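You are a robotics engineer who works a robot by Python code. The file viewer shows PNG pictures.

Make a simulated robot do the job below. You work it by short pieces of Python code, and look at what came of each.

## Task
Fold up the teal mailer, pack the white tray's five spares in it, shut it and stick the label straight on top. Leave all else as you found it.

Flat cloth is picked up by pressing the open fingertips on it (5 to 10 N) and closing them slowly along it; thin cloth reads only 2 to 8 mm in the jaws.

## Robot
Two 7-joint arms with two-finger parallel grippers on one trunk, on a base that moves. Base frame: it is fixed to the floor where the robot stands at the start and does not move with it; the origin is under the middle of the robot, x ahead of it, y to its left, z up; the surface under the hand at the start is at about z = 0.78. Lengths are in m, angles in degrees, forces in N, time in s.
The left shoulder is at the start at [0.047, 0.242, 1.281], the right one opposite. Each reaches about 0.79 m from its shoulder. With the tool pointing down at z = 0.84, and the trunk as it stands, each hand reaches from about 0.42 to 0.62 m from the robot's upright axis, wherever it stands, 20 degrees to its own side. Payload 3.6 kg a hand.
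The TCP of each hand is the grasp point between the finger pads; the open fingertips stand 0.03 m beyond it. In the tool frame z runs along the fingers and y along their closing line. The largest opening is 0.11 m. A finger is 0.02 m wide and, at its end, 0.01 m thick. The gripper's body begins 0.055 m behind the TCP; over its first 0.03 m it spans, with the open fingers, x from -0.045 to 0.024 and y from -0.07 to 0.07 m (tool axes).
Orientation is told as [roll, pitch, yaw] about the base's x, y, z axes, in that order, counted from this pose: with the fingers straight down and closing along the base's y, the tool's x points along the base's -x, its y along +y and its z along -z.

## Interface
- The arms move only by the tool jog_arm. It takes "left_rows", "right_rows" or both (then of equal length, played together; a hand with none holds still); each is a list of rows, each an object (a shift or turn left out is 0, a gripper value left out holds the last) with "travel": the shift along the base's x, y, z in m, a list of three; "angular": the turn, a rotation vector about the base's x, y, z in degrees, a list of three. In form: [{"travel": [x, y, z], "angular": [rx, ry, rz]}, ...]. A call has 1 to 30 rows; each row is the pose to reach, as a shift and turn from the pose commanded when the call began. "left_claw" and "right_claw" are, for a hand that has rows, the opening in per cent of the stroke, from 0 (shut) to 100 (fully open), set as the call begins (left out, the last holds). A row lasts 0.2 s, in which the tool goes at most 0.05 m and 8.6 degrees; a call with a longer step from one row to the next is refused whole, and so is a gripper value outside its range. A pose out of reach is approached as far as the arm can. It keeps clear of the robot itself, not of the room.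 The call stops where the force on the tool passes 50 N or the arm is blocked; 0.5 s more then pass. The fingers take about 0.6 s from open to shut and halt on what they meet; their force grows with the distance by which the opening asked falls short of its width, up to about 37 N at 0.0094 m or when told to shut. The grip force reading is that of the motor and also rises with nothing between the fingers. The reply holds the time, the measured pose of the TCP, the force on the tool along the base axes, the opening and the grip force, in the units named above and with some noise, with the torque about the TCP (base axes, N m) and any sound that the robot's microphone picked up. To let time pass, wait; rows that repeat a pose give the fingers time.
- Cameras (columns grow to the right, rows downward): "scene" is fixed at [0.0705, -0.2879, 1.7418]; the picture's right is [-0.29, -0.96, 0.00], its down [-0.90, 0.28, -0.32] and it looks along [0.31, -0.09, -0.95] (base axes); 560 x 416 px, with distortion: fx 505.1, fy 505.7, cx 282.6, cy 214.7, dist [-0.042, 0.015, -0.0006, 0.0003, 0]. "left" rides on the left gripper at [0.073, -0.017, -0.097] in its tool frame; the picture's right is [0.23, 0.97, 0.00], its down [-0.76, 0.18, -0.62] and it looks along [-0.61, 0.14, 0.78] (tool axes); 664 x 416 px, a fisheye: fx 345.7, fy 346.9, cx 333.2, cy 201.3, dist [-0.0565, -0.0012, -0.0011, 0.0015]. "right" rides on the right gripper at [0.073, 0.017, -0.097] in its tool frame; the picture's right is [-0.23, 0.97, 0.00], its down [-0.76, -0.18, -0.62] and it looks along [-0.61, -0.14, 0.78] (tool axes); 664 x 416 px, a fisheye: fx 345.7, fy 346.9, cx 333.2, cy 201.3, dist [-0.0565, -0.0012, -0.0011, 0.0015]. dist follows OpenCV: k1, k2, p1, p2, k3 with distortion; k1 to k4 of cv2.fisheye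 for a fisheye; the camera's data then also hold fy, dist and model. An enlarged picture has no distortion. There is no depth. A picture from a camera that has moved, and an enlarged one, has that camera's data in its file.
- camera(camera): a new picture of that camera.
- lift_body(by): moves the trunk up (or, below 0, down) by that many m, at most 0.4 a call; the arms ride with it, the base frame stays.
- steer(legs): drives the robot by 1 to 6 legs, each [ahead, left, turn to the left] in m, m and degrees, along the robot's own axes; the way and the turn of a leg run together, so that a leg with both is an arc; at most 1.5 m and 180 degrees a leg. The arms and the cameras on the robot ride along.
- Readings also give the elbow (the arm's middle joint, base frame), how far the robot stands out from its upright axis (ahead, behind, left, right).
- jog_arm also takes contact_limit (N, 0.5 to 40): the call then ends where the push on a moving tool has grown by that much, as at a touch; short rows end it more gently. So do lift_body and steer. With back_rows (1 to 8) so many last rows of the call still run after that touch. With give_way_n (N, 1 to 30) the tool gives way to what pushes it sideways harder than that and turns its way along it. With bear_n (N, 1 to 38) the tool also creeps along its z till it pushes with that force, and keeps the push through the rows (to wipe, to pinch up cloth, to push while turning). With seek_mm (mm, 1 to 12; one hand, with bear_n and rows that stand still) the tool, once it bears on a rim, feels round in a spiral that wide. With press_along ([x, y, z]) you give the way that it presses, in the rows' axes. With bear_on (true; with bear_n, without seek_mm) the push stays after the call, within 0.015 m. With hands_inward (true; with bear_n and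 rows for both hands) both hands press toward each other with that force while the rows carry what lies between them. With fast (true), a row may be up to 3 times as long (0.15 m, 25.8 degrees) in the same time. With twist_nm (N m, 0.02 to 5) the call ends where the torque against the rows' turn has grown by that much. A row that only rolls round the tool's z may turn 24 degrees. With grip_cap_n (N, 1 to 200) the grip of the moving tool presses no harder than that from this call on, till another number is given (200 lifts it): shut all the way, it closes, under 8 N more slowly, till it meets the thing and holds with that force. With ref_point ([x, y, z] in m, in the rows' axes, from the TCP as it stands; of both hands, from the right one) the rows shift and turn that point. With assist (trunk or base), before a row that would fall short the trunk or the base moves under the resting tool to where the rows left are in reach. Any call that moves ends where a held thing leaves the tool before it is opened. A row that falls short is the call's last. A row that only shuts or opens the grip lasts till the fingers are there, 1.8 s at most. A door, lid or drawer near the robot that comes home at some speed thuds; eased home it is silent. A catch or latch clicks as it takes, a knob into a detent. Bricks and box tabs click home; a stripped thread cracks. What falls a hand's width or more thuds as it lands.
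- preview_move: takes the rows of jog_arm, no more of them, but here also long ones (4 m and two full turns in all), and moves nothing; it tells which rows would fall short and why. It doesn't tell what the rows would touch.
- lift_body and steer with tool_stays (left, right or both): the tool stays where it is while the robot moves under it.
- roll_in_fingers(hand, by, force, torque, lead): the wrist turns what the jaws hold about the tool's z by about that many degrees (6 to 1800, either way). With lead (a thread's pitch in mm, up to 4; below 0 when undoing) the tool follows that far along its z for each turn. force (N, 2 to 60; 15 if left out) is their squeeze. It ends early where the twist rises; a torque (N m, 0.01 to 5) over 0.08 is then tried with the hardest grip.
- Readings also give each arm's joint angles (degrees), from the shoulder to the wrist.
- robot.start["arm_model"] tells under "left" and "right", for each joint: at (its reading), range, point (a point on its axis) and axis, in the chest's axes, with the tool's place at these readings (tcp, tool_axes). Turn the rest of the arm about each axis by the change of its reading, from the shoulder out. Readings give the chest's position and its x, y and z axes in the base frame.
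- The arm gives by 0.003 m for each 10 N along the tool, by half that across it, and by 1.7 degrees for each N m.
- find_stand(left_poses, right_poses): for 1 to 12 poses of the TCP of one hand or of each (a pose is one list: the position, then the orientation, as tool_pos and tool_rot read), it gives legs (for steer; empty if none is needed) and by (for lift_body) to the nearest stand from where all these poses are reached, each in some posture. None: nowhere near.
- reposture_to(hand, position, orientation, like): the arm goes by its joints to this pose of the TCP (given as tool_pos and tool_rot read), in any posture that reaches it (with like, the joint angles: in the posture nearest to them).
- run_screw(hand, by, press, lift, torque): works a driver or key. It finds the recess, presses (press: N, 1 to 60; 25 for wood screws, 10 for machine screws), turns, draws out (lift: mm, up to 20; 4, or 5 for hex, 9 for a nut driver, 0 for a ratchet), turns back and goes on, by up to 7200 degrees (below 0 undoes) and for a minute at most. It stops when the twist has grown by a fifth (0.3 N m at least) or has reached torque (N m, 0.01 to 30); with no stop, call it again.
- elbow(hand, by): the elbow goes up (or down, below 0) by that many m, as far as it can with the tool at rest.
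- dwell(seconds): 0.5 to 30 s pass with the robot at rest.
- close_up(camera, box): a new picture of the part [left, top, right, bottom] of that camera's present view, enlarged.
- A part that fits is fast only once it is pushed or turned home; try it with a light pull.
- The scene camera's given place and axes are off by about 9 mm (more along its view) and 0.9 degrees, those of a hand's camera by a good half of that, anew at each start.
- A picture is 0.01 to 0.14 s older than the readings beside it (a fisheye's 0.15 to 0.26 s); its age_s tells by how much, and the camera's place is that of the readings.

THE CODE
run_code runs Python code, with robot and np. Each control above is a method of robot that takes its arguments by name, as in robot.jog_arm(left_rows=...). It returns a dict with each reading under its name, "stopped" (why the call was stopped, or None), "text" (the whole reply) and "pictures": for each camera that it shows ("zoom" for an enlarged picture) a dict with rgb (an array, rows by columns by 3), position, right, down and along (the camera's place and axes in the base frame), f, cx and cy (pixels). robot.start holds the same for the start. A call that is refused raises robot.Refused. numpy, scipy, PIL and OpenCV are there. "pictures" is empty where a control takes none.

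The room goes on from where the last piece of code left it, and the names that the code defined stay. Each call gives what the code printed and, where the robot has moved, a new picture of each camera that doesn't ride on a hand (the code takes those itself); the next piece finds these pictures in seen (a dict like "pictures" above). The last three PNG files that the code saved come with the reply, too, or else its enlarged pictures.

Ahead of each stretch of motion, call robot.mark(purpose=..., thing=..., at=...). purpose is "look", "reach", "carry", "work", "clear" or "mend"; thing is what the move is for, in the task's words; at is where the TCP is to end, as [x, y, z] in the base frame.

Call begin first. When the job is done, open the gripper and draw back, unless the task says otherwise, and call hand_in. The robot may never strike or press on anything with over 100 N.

Request:
begin()

```text
The code runs in /workdir/runs/start0.
time_s: 0.0
left_tool_pos: [0.2803, -0.0536, 0.9851]
left_tool_rot: [0.0, 0.0, -0.1]
left_force: [-0.3, 0.0, -0.8]
left_moment: [-0.01, 0.02, 0.0]
left_grip_width: 0.11
left_grasp_force: 0.0
left_joint angles: [85.6, 1.5, -103.0, 110.6, 106.6, -97.0, 140.6]
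left_elbow: [0.3542, 0.2232, 1.2267]
right_tool_pos: [0.3569, -0.3895, 1.0066]
right_tool_rot: [0.0, -0.1, 0.1]
right_force: [0.0, 0.1, 0.7]
right_moment: [-0.02, -0.01, 0.01]
right_grip_width: 0.1099
right_grasp_force: 0.1
right_joint angles: [13.0, 47.5, 0.9, 119.6, 161.3, 163.9, 129.5]
right_elbow: [0.109, -0.4736, 1.076]
trunk travel left (down, up): [-0.396, 0.368]
robot x, y, heading: [-0.0006, 0.0021, 0.0]
stands out: [0.422, 0.27, 0.301, 0.549]
chest position: [0.0279, -0.0007, 1.283]
chest axes: [[0.9971, 0.0, -0.0759], [0.0, 1.0, 0.0002], [0.0759, -0.0002, 0.9971]]
at 0 s; pictures: scene
```

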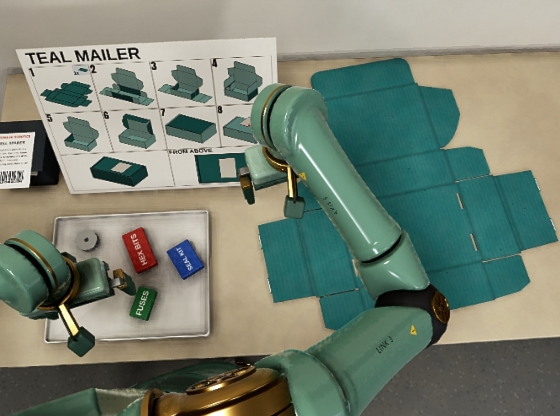

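```python
from PIL import Image
import json
print(robot.start.keys())
print(robot.start['arm_model'])
def save(p,name,scale=1):
    im=Image.fromarray(np.asarray(p['rgb']).astype(np.uint8))
    if scale!=1: im=im.resize((int(im.width*scale),int(im.height*scale)),Image.LANCZOS)
    im.save(name)
z=robot.close_up(camera='scene',box=[10,30,290,200])
print({k:v for k,v in z['pictures']['zoom'].items() if k!='rgb'}, z['pictures']['zoom']['rgb'].shape)
save(z['pictures']['zoom'],'z1.png')
l=robot.camera(camera='left'); r=robot.camera(camera='right')
save(l['pictures']['left'],'l.png',1.5); save(r['pictures']['right'],'r.png',1.5)
print({k:v for k,v in l['pictures']['left'].items() if k!='rgb'})
print({k:v for k,v in robot.start['pictures']['scene'].items() if k!='rgb'})
```

```text
dict_keys(['stopped', 'text', 'time_s', 'left_tool_pos', 'left_tool_rot', 'left_force', 'left_moment', 'left_grip_width', 'left_grasp_force', 'left_joint angles', 'left_elbow', 'right_tool_pos', 'right_tool_rot', 'right_force', 'right_moment', 'right_grip_width', 'right_grasp_force', 'right_joint angles', 'right_elbow', 'trunk travel left (down, up)', 'robot x, y, heading', 'stands out', 'chest position', 'chest axes', 'pictures', 'arm_model'])
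{'left': {'at': [85.64, 1.49, -102.96, 110.55, 106.58, -97.04, 140.59], 'range': [[-66.0, 170.0], [-23.0, 147.0], [-147.0, 147.0], [2.0, 144.0], [-164.0, 164.0], [-164.0, 164.0], [-172.0, 172.0]], 'point': [[0.0195, 0.1739, 0.0002], [0.0195, 0.242, 0.0002], [0.1128, 0.2444, -0.0069], [0.3307, 0.2217, -0.03], [0.3265, 0.1275, -0.0514], [0.2595, -0.0529, -0.0875], [0.2637, -0.053, -0.1423]], 'axis': [[0.0, -1.0, 0.0002], [0.0757, 0.0002, 0.9971], [-0.9968, -0.026, 0.0756], [-0.0795, 0.2241, -0.9713], [0.3422, 0.9213, 0.1845], [-0.5862, 0.6691, 0.4568], [-0.076, 0.0003, 0.9971]], 'slides': [False, False, False, False, False, False, False], 'tcp': [0.2739, -0.053, -0.277], 'tool_axes': [[-0.9971, -0.0001, -0.076], [0.0, 1.0, -0.0003], [0.076, -0.0003, -0.9971]]}, 'right': {'at': [12.99, 47.51, 0.87, 119.59, 161.28, 163.87, 129.55], 'range': [[-66.0, 170.0], [-23.0, 147.0], [-147.0, 147.0], [2.0, 144.0], [-164.0, 164.0], [-164.0, 164.0], [-172.0, 172.0]], 'point': [[0.0195, -0.1734, 0.0003], [0.0195, -0.2414, 0.0003], [0.0337, -0.3105, -0.0613], [0.0953, -0.4719, -0.1981], [0.1841, -0.458, -0.1625], [0.3349, -0.3884, -0.0587], [0.339, -0.3884, -0.1136]], 'axis': [[0.0, -1.0, 0.0002], [-0.9743, 0.0, -0.2252], [0.1521, -0.7376, -0.6579], [-0.1808, -0.6752, 0.7151], [0.7699, 0.3553, 0.5301], [0.7035, 0.5518, -0.448], [0.0758, 0.0003, -0.9971]], 'slides': [False, False, False, False, False, False, False], 'tcp': [0.3493, -0.3883, -0.2482], 'tool_axes': [[-0.9971, -0.0004, -0.0758], [-0.0004, 1.0, 0.0003], [0.0758, 0.0003, -0.9971]]}}
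{'position': array([ 0.0705, -0.2879,  1.7418]), 'right': array([-0.293 , -0.9561,  0.    ]), 'down': array([-0.9048,  0.2773, -0.3231]), 'along': array([ 0.3089, -0.0947, -0.9464]), 'f': 994.6, 'cx': 545.3, 'cy': 405.5, 'age_s': 0.057} (414, 560, 3)
{'position': array([ 0.2069, -0.0701,  1.0828]), 'right': array([-0.2269,  0.9739,  0.0018]), 'down': array([0.7618, 0.1762, 0.6233]), 'along': array([ 0.6068,  0.1428, -0.7819]), 'f': 345.7, 'cx': 333.2, 'cy': 201.3, 'fy': 346.9, 'dist': array([-0.0565, -0.0012, -0.0011,  0.0015]), 'model': 'fisheye', 'age_s': 0.23}
{'position': array([ 0.0705, -0.2879,  1.7418]), 'right': array([-0.293 , -0.9561,  0.    ]), 'down': array([-0.9048,  0.2773, -0.3231]), 'along': array([ 0.3089, -0.0947, -0.9464]), 'f': 505.1, 'cx': 282.6, 'cy': 214.7, 'fy': 505.7, 'dist': array([-0.042 ,  0.015 , -0.0006,  0.0003,  0.    ]), 'model': 'radial', 'age_s': 0.057}
at 0 s; pictures: z1.png, l.png, r.png
```

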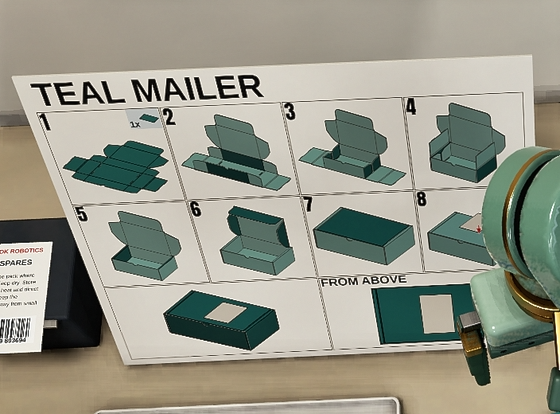

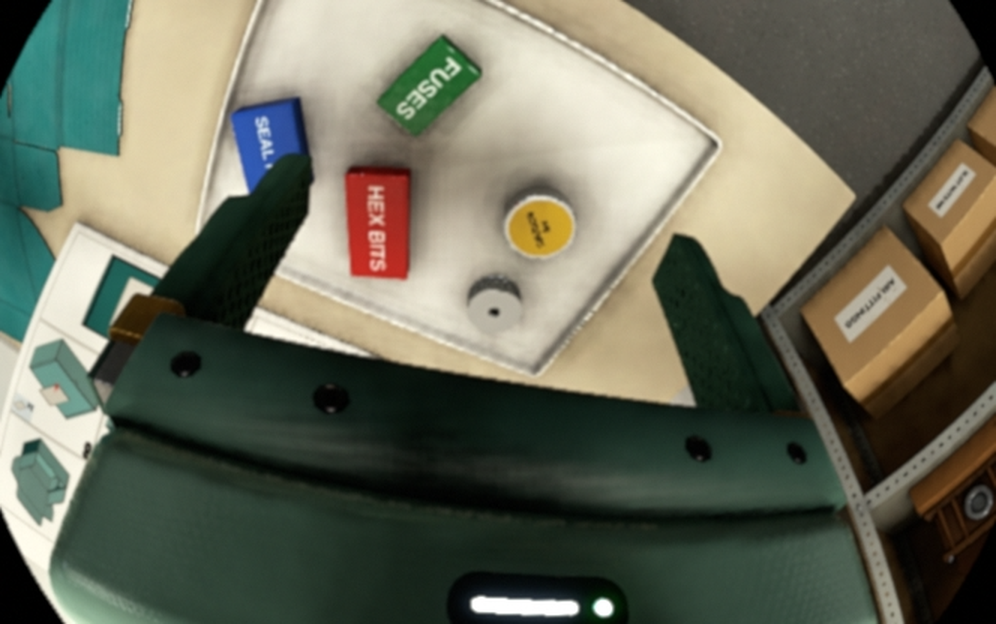

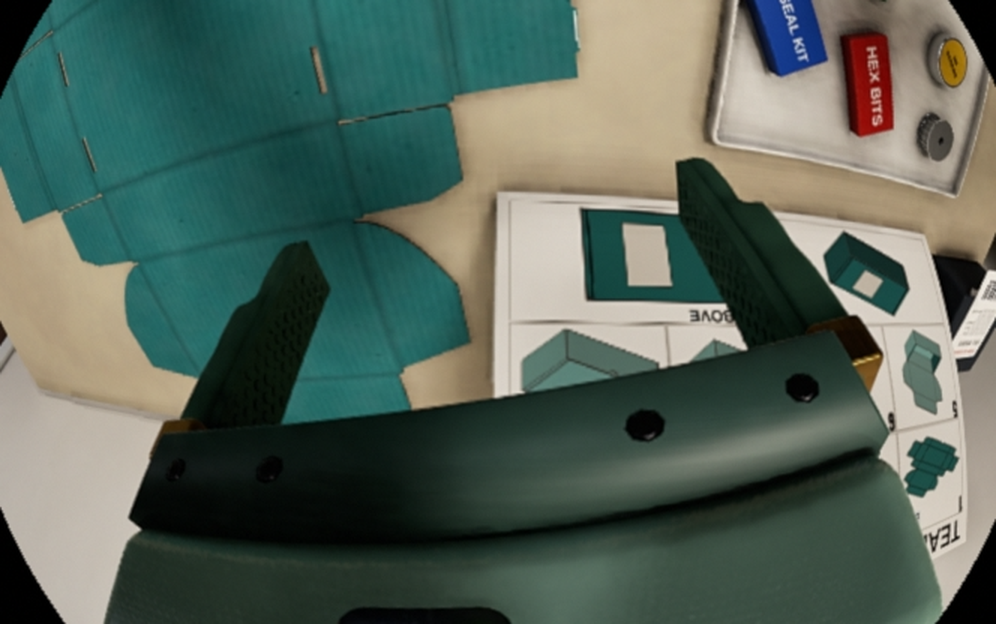

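```python
def zoom(cam,box,name=None,scale=1):
    z=robot.close_up(camera=cam,box=box)['pictures']['zoom']
    if name: save(z,name,scale)
    return z
zoom('scene',[25,60,155,125],'z1.png',2)
zoom('scene',[145,52,275,122],'z2.png',2)
zoom('scene',[40,100,280,195],'z3.png',2)
```

```text
at 0 s; pictures: z1.png, z2.png, z3.png
```

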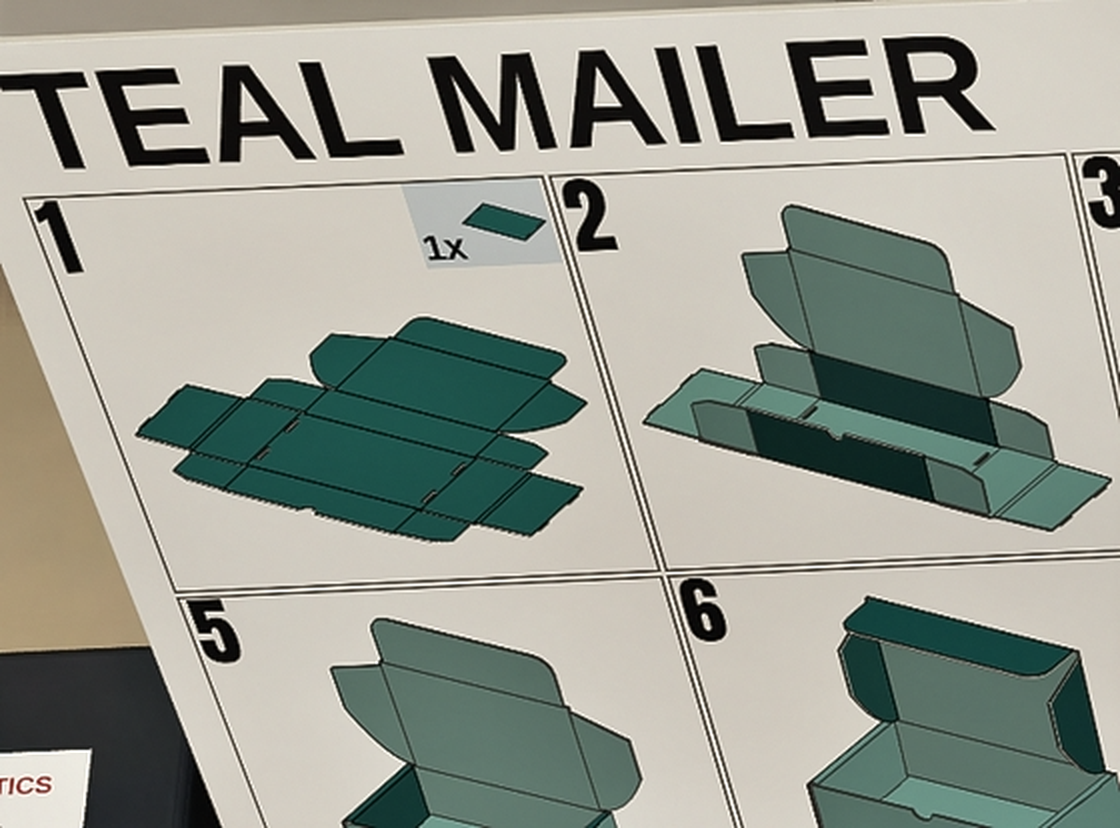

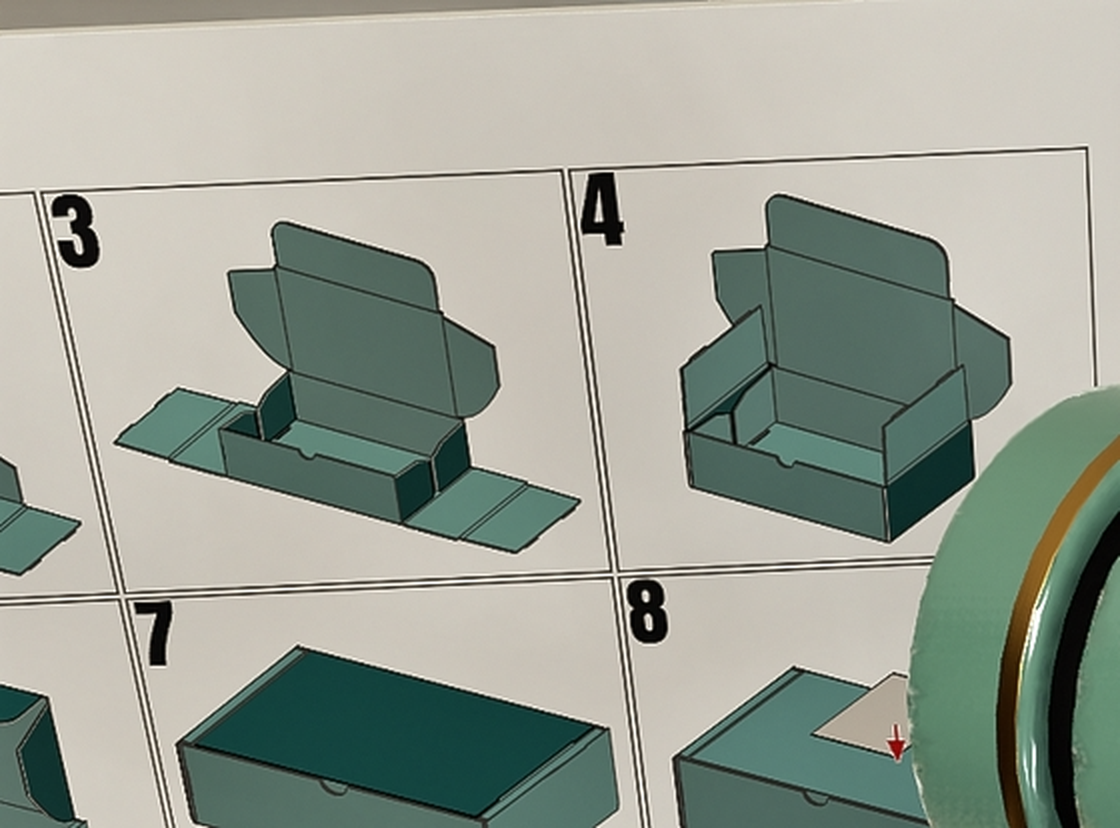

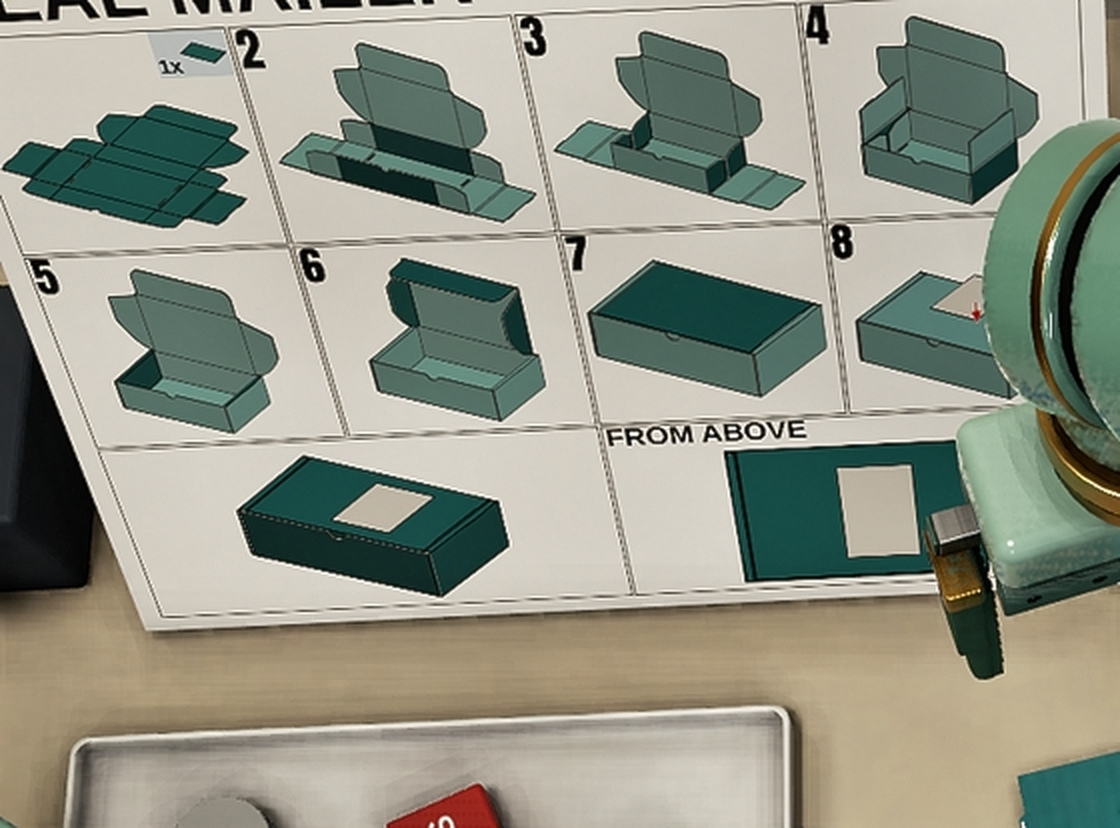

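```python
zoom('scene',[250,50,560,340],'z1.png',2)
zoom('scene',[0,105,110,205],'z2.png',2)
zoom('scene',[40,200,220,345],'z3.png',2)
```

```text
at 0 s; pictures: z1.png, z2.png, z3.png
```

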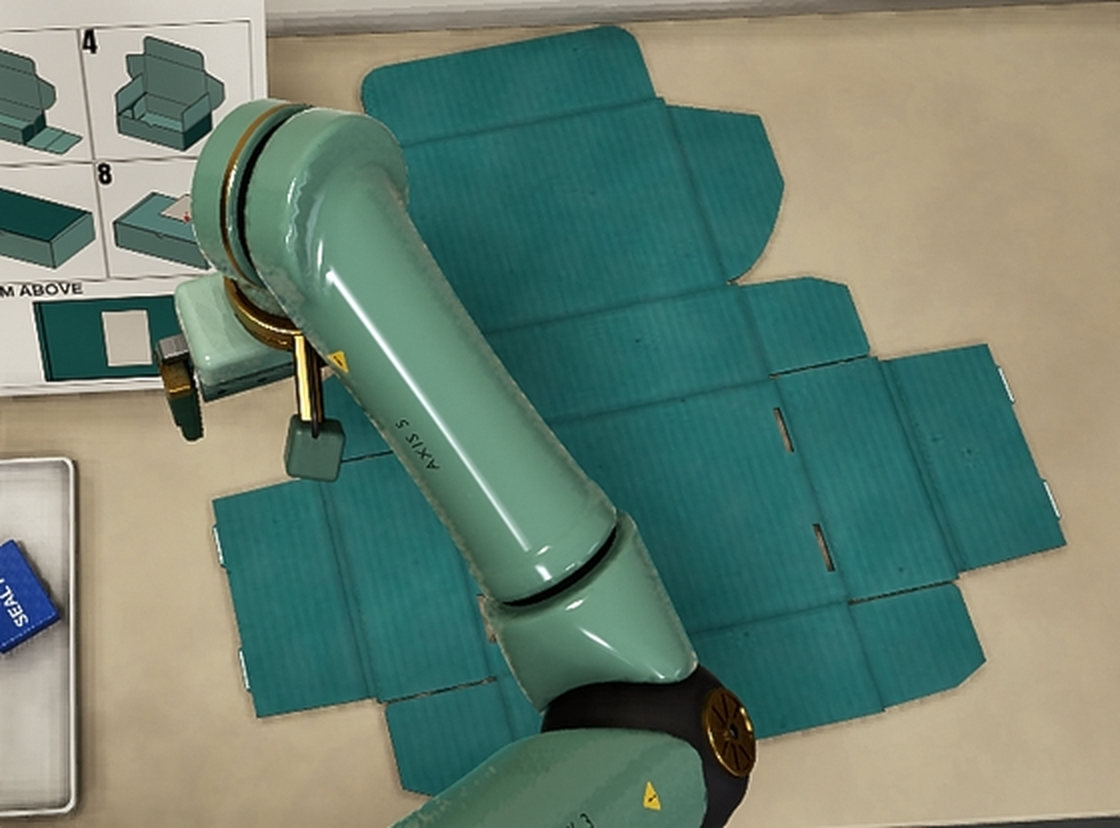

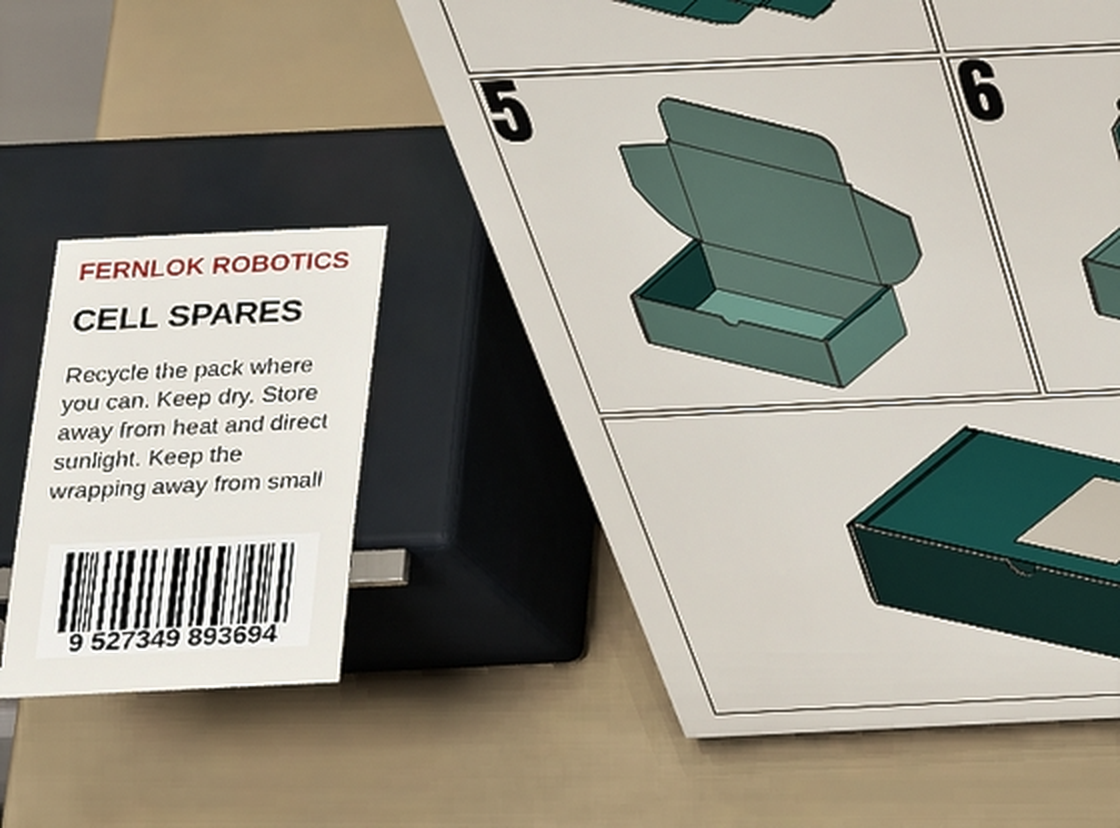

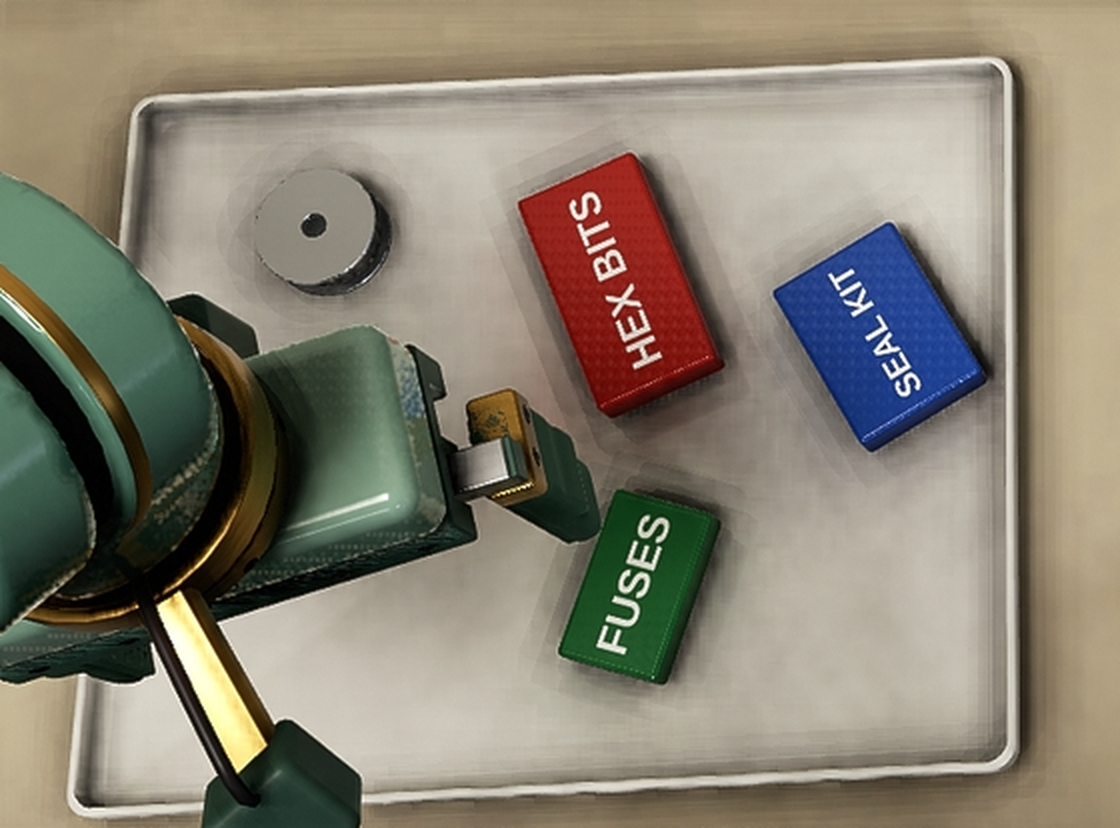

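```python
import cv2
from PIL import ImageDraw
from scipy.spatial.transform import Rotation as Rot
def proj(p,P):
    P=np.asarray(P,float); sh=P.shape[:-1]; P=P.reshape(-1,3)-p['position']
    x=P@p['right']; y=P@p['down']; z=P@p['along']
    m=p.get('model'); fx=p['f']; fy=p.get('fy',fx)
    if m=='fisheye':
        r=np.hypot(x,y); th=np.arctan2(r,z); k=p['dist']
        td=th*(1+k[0]*th**2+k[1]*th**4+k[2]*th**6+k[3]*th**8)
        u=td*x/np.maximum(r,1e-9); v=td*y/np.maximum(r,1e-9)
    else:
        z=np.where(z>1e-4,z,1e-4)
        u=x/z; v=y/z
        if m=='radial':
            k1,k2,p1,p2,k3=p['dist']; r2=u*u+v*v; g=1+k1*r2+k2*r2**2+k3*r2**3
            u,v=u*g+2*p1*u*v+p2*(r2+2*u*u), v*g+p1*(r2+2*v*v)+2*p2*u*v
    return np.stack([u*fx+p['cx'],v*fy+p['cy']],-1).reshape(sh+(2,))
def ray(p,uv):
    fx=p['f']; fy=p.get('fy',fx); m=p.get('model')
    K=np.array([[fx,0,p['cx']],[0,fy,p['cy']],[0,0,1.]])
    if m=='fisheye':
        a=(uv[0]-p['cx'])/fx; b=(uv[1]-p['cy'])/fy; td=np.hypot(a,b); th=td; k=p['dist']
        for i in range(30): th=td/(1+k[0]*th**2+k[1]*th**4+k[2]*th**6+k[3]*th**8)
        d=np.array([np.sin(th)*a/max(td,1e-9),np.sin(th)*b/max(td,1e-9),np.cos(th)])
    elif m=='radial':
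        q=cv2.undistortPoints(np.array([[uv]],float),K,np.array(p['dist']))[0,0]; d=np.array([q[0],q[1],1])
    else: d=np.array([(uv[0]-p['cx'])/fx,(uv[1]-p['cy'])/fy,1])
    w=d[0]*p['right']+d[1]*p['down']+d[2]*p['along']
    return w/np.linalg.norm(w)
def bp(p,uv,z=0.78):
    d=ray(p,uv); return p['position']+d*(z-p['position'][2])/d[2]
def ortho(p,xr,yr,z=0.78,res=0.0006,name=None,grid=0.05):
    xs=np.arange(xr[1],xr[0],-res); ys=np.arange(yr[1],yr[0],-res)
    X,Y=np.meshgrid(xs,ys,indexing='ij')
    uv=proj(p,np.stack([X,Y,np.full_like(X,z)],-1)).astype(np.float32)
    im=cv2.remap(np.asarray(p['rgb']).astype(np.uint8),uv[...,0],uv[...,1],cv2.INTER_CUBIC)
    I=Image.fromarray(im); d=ImageDraw.Draw(I)
    if grid:
        for x in np.arange(np.ceil(xr[0]/grid)*grid,xr[1],grid):
            for y in np.arange(np.ceil(yr[0]/grid)*grid,yr[1],grid):
                u=(yr[1]-y)/res; v=(xr[1]-x)/res
                d.line([u-3,v,u+3,v],fill=(255,0,0)); d.line([u,v-3,u,v+3],fill=(255,0,0))
            d.text((0,(xr[1]-x)/res-5),'%.2f'%x,fill=(255,255,0))
        for y in np.arange(np.ceil(yr[0]/grid)*grid,yr[1],grid):
            d.text(((yr[1]-y)/res-12,0),'%.2f'%y,fill=(255,255,0))
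    if name: I.save(name)
    return I
S0=robot.camera(camera='scene')['pictures']['scene']; L0=l['pictures']['left']; R0=r['pictures']['right']
Z0=zoom('scene',[250,50,560,340])
ortho(S0,(-0.05,0.85),(-1.0,0.3),res=0.0012,name='o1.png',grid=0.1)
ortho(Z0,(-0.02,0.7),(-0.95,-0.25),res=0.0007,name='o2.png')
ortho(R0,(-0.02,0.7),(-0.95,-0.25),res=0.0007,name='o3.png')
```

```text
at 0 s; pictures: o1.png, o2.png, o3.png
```

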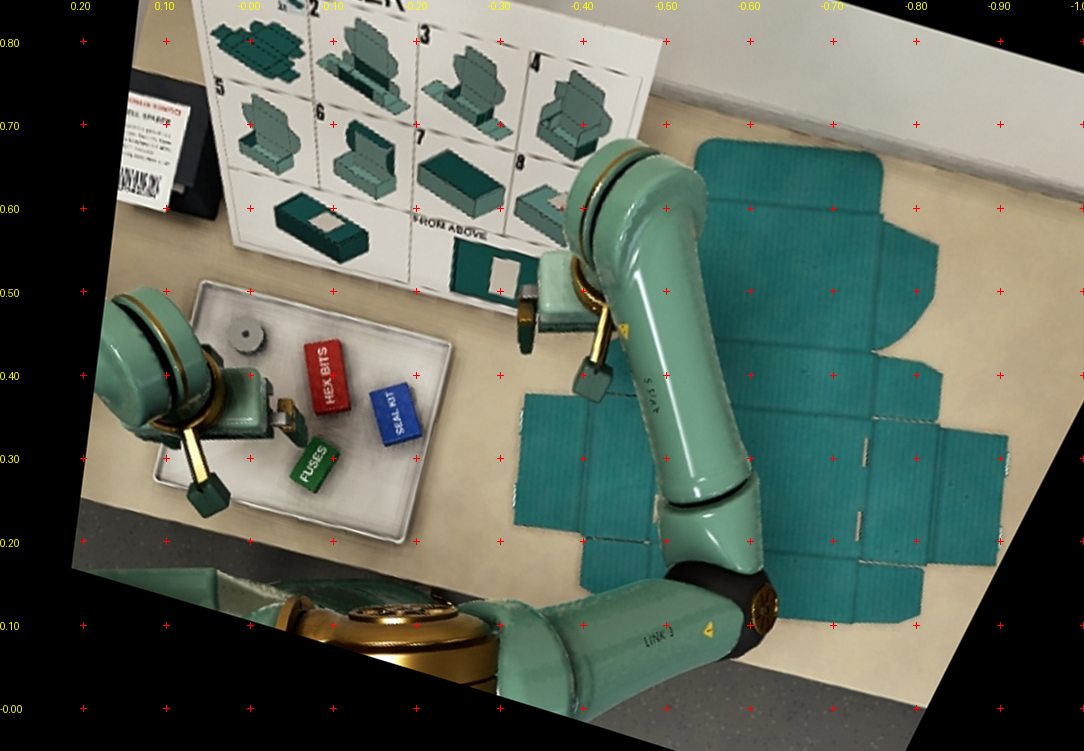

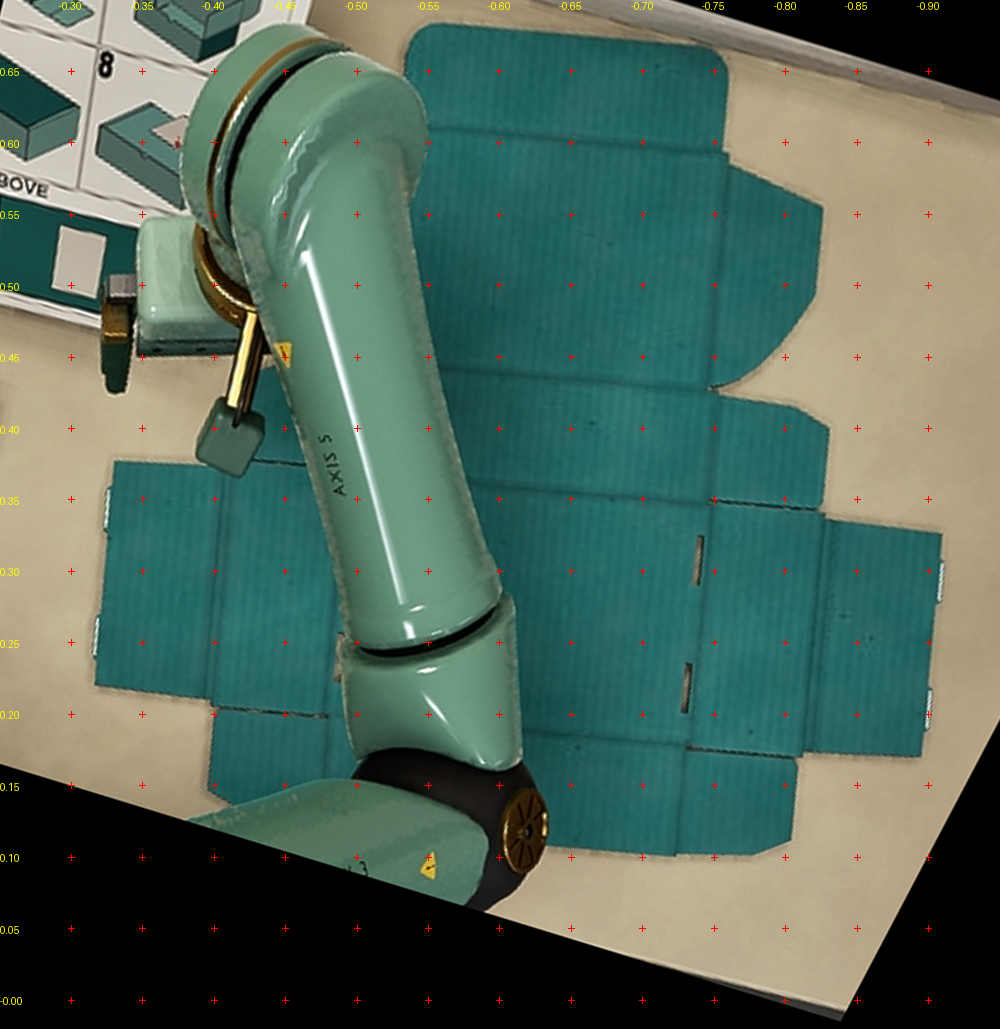

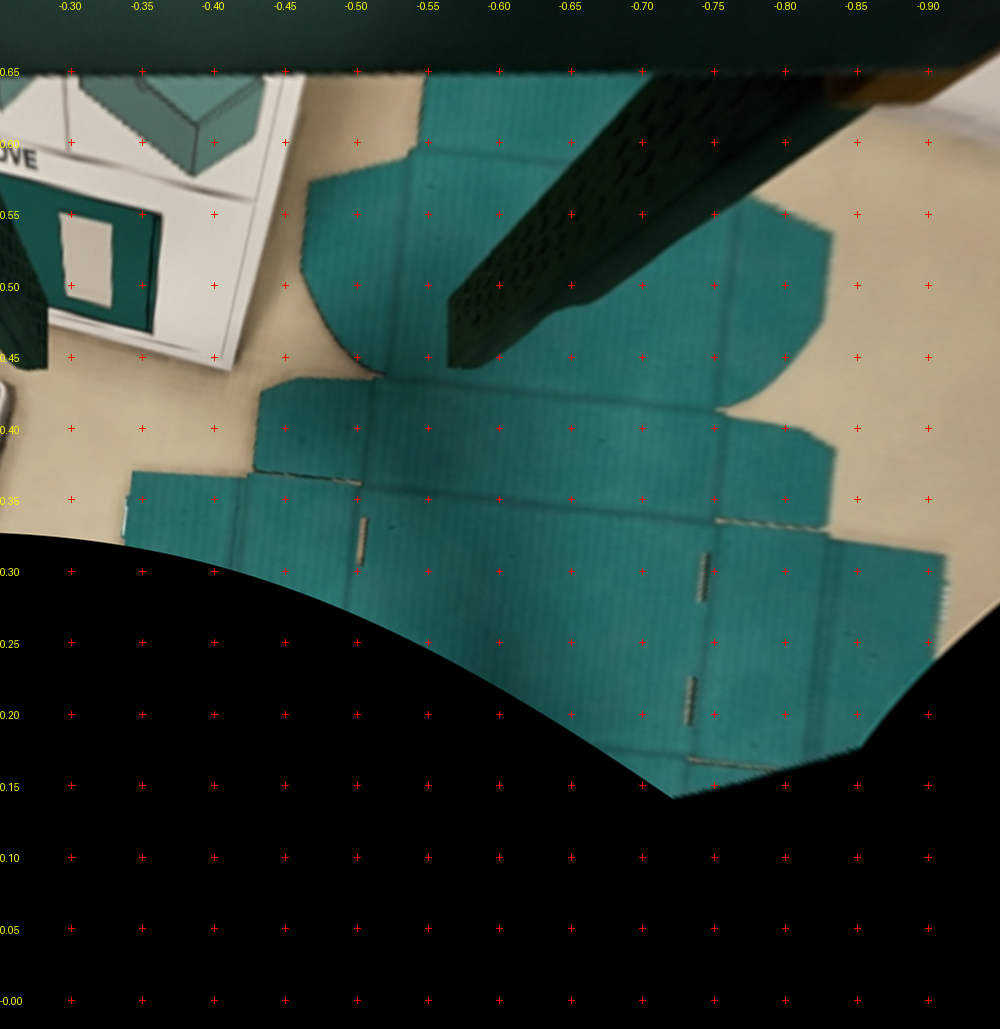

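```python
Za=zoom('scene',[450,160,560,260],'z1.png',2)
Zb=zoom('scene',[440,235,550,320],'z2.png',2)
Zc=zoom('scene',[245,205,365,335],'z3.png',2)
```

```text
at 0 s; pictures: z1.png, z2.png, z3.png
```

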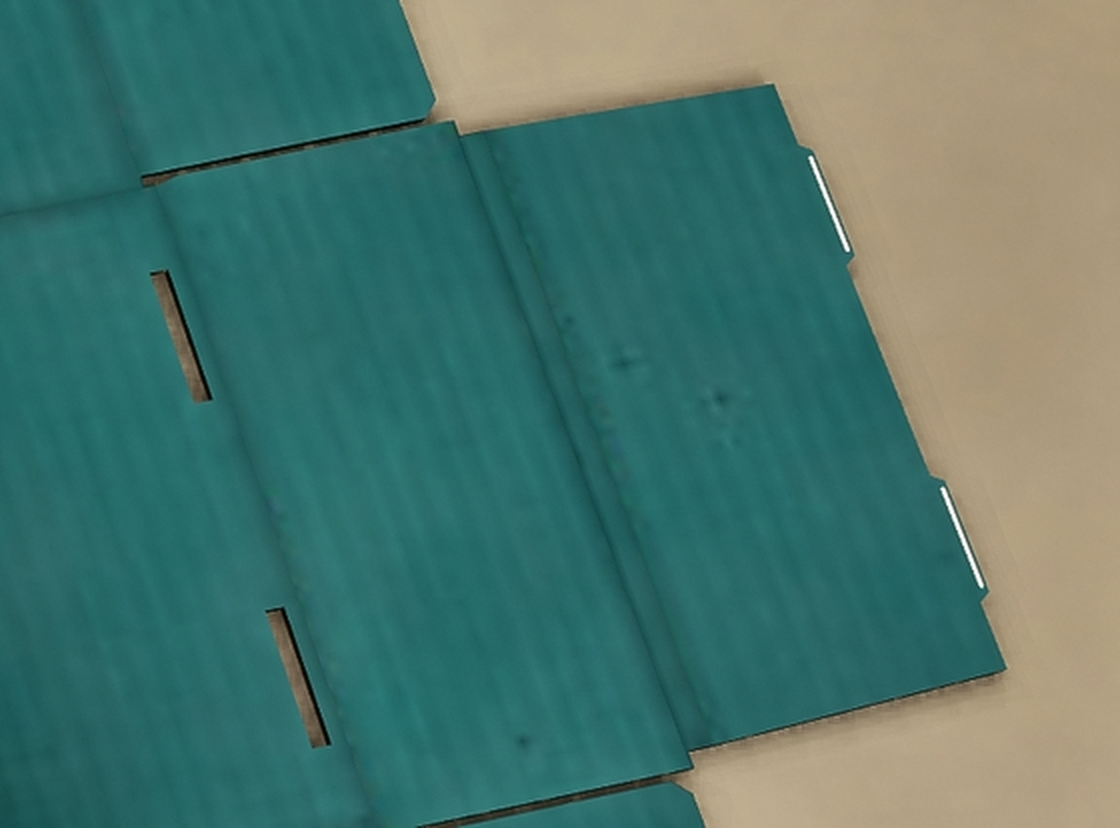

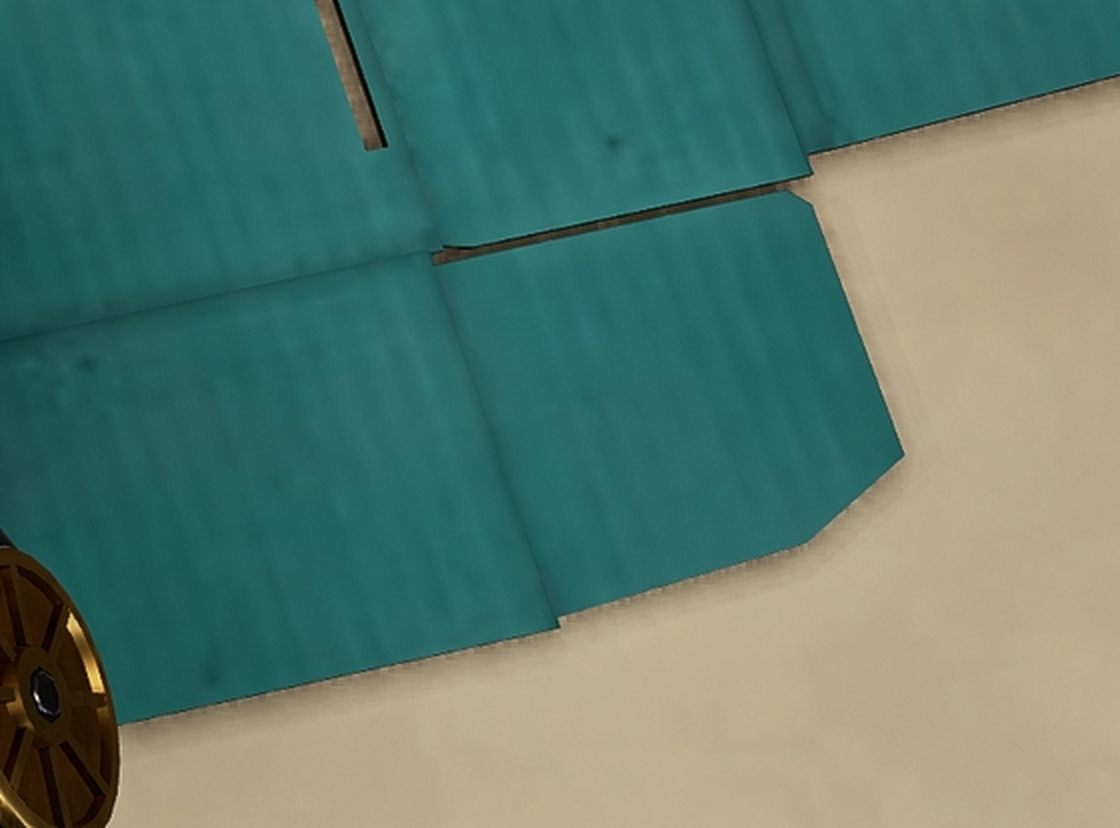

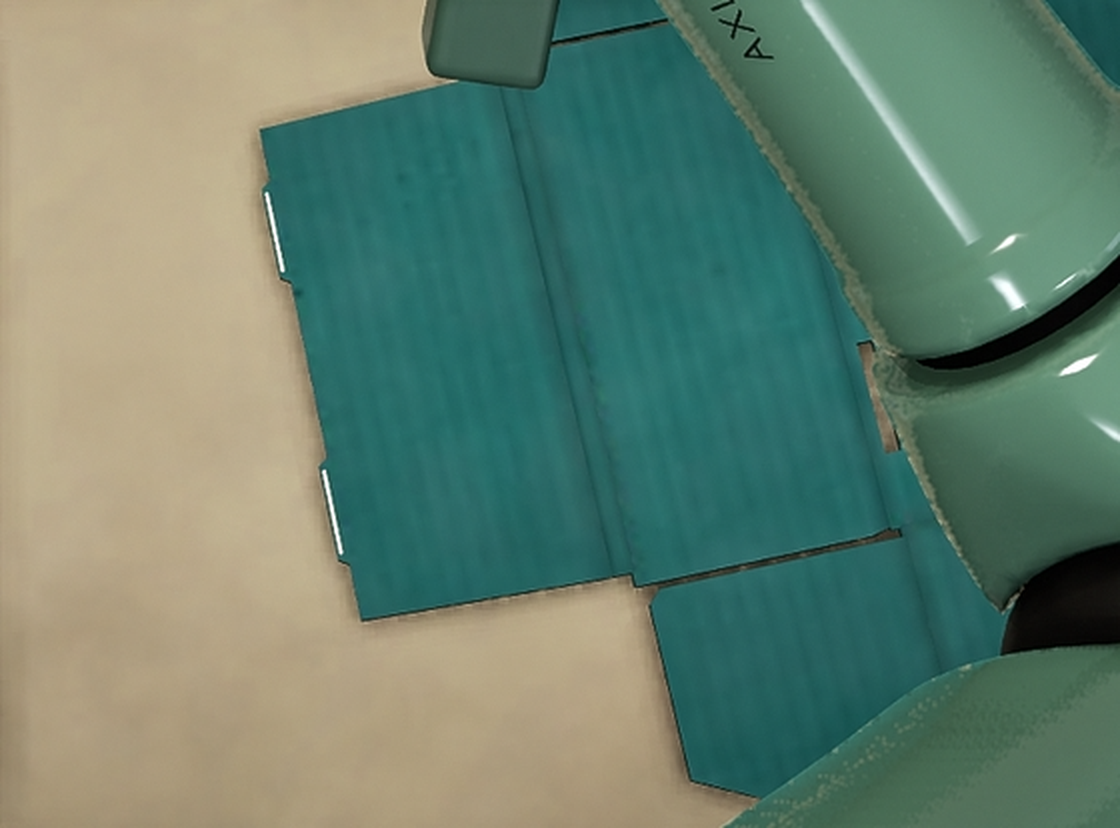

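```python
Ra=zoom('right',[260,0,420,120],'z1.png',1.6)
Rb=zoom('right',[0,20,160,200],'z2.png',1.6)
Rc=zoom('right',[200,100,360,280],'z3.png',1.6)
print({k:v for k,v in Ra.items() if k!='rgb'},Ra['rgb'].shape)
```

```text
{'position': array([ 0.2851, -0.373 ,  1.1045]), 'right': array([2.269e-01, 9.739e-01, 8.000e-04]), 'down': array([ 0.762 , -0.178 ,  0.6226]), 'along': array([ 0.6065, -0.1407, -0.7826]), 'f': 1203.4, 'cx': 302.0, 'cy': 893.7, 'age_s': 0.224} (664, 664, 3)
at 0 s; pictures: z1.png, z2.png, z3.png
```

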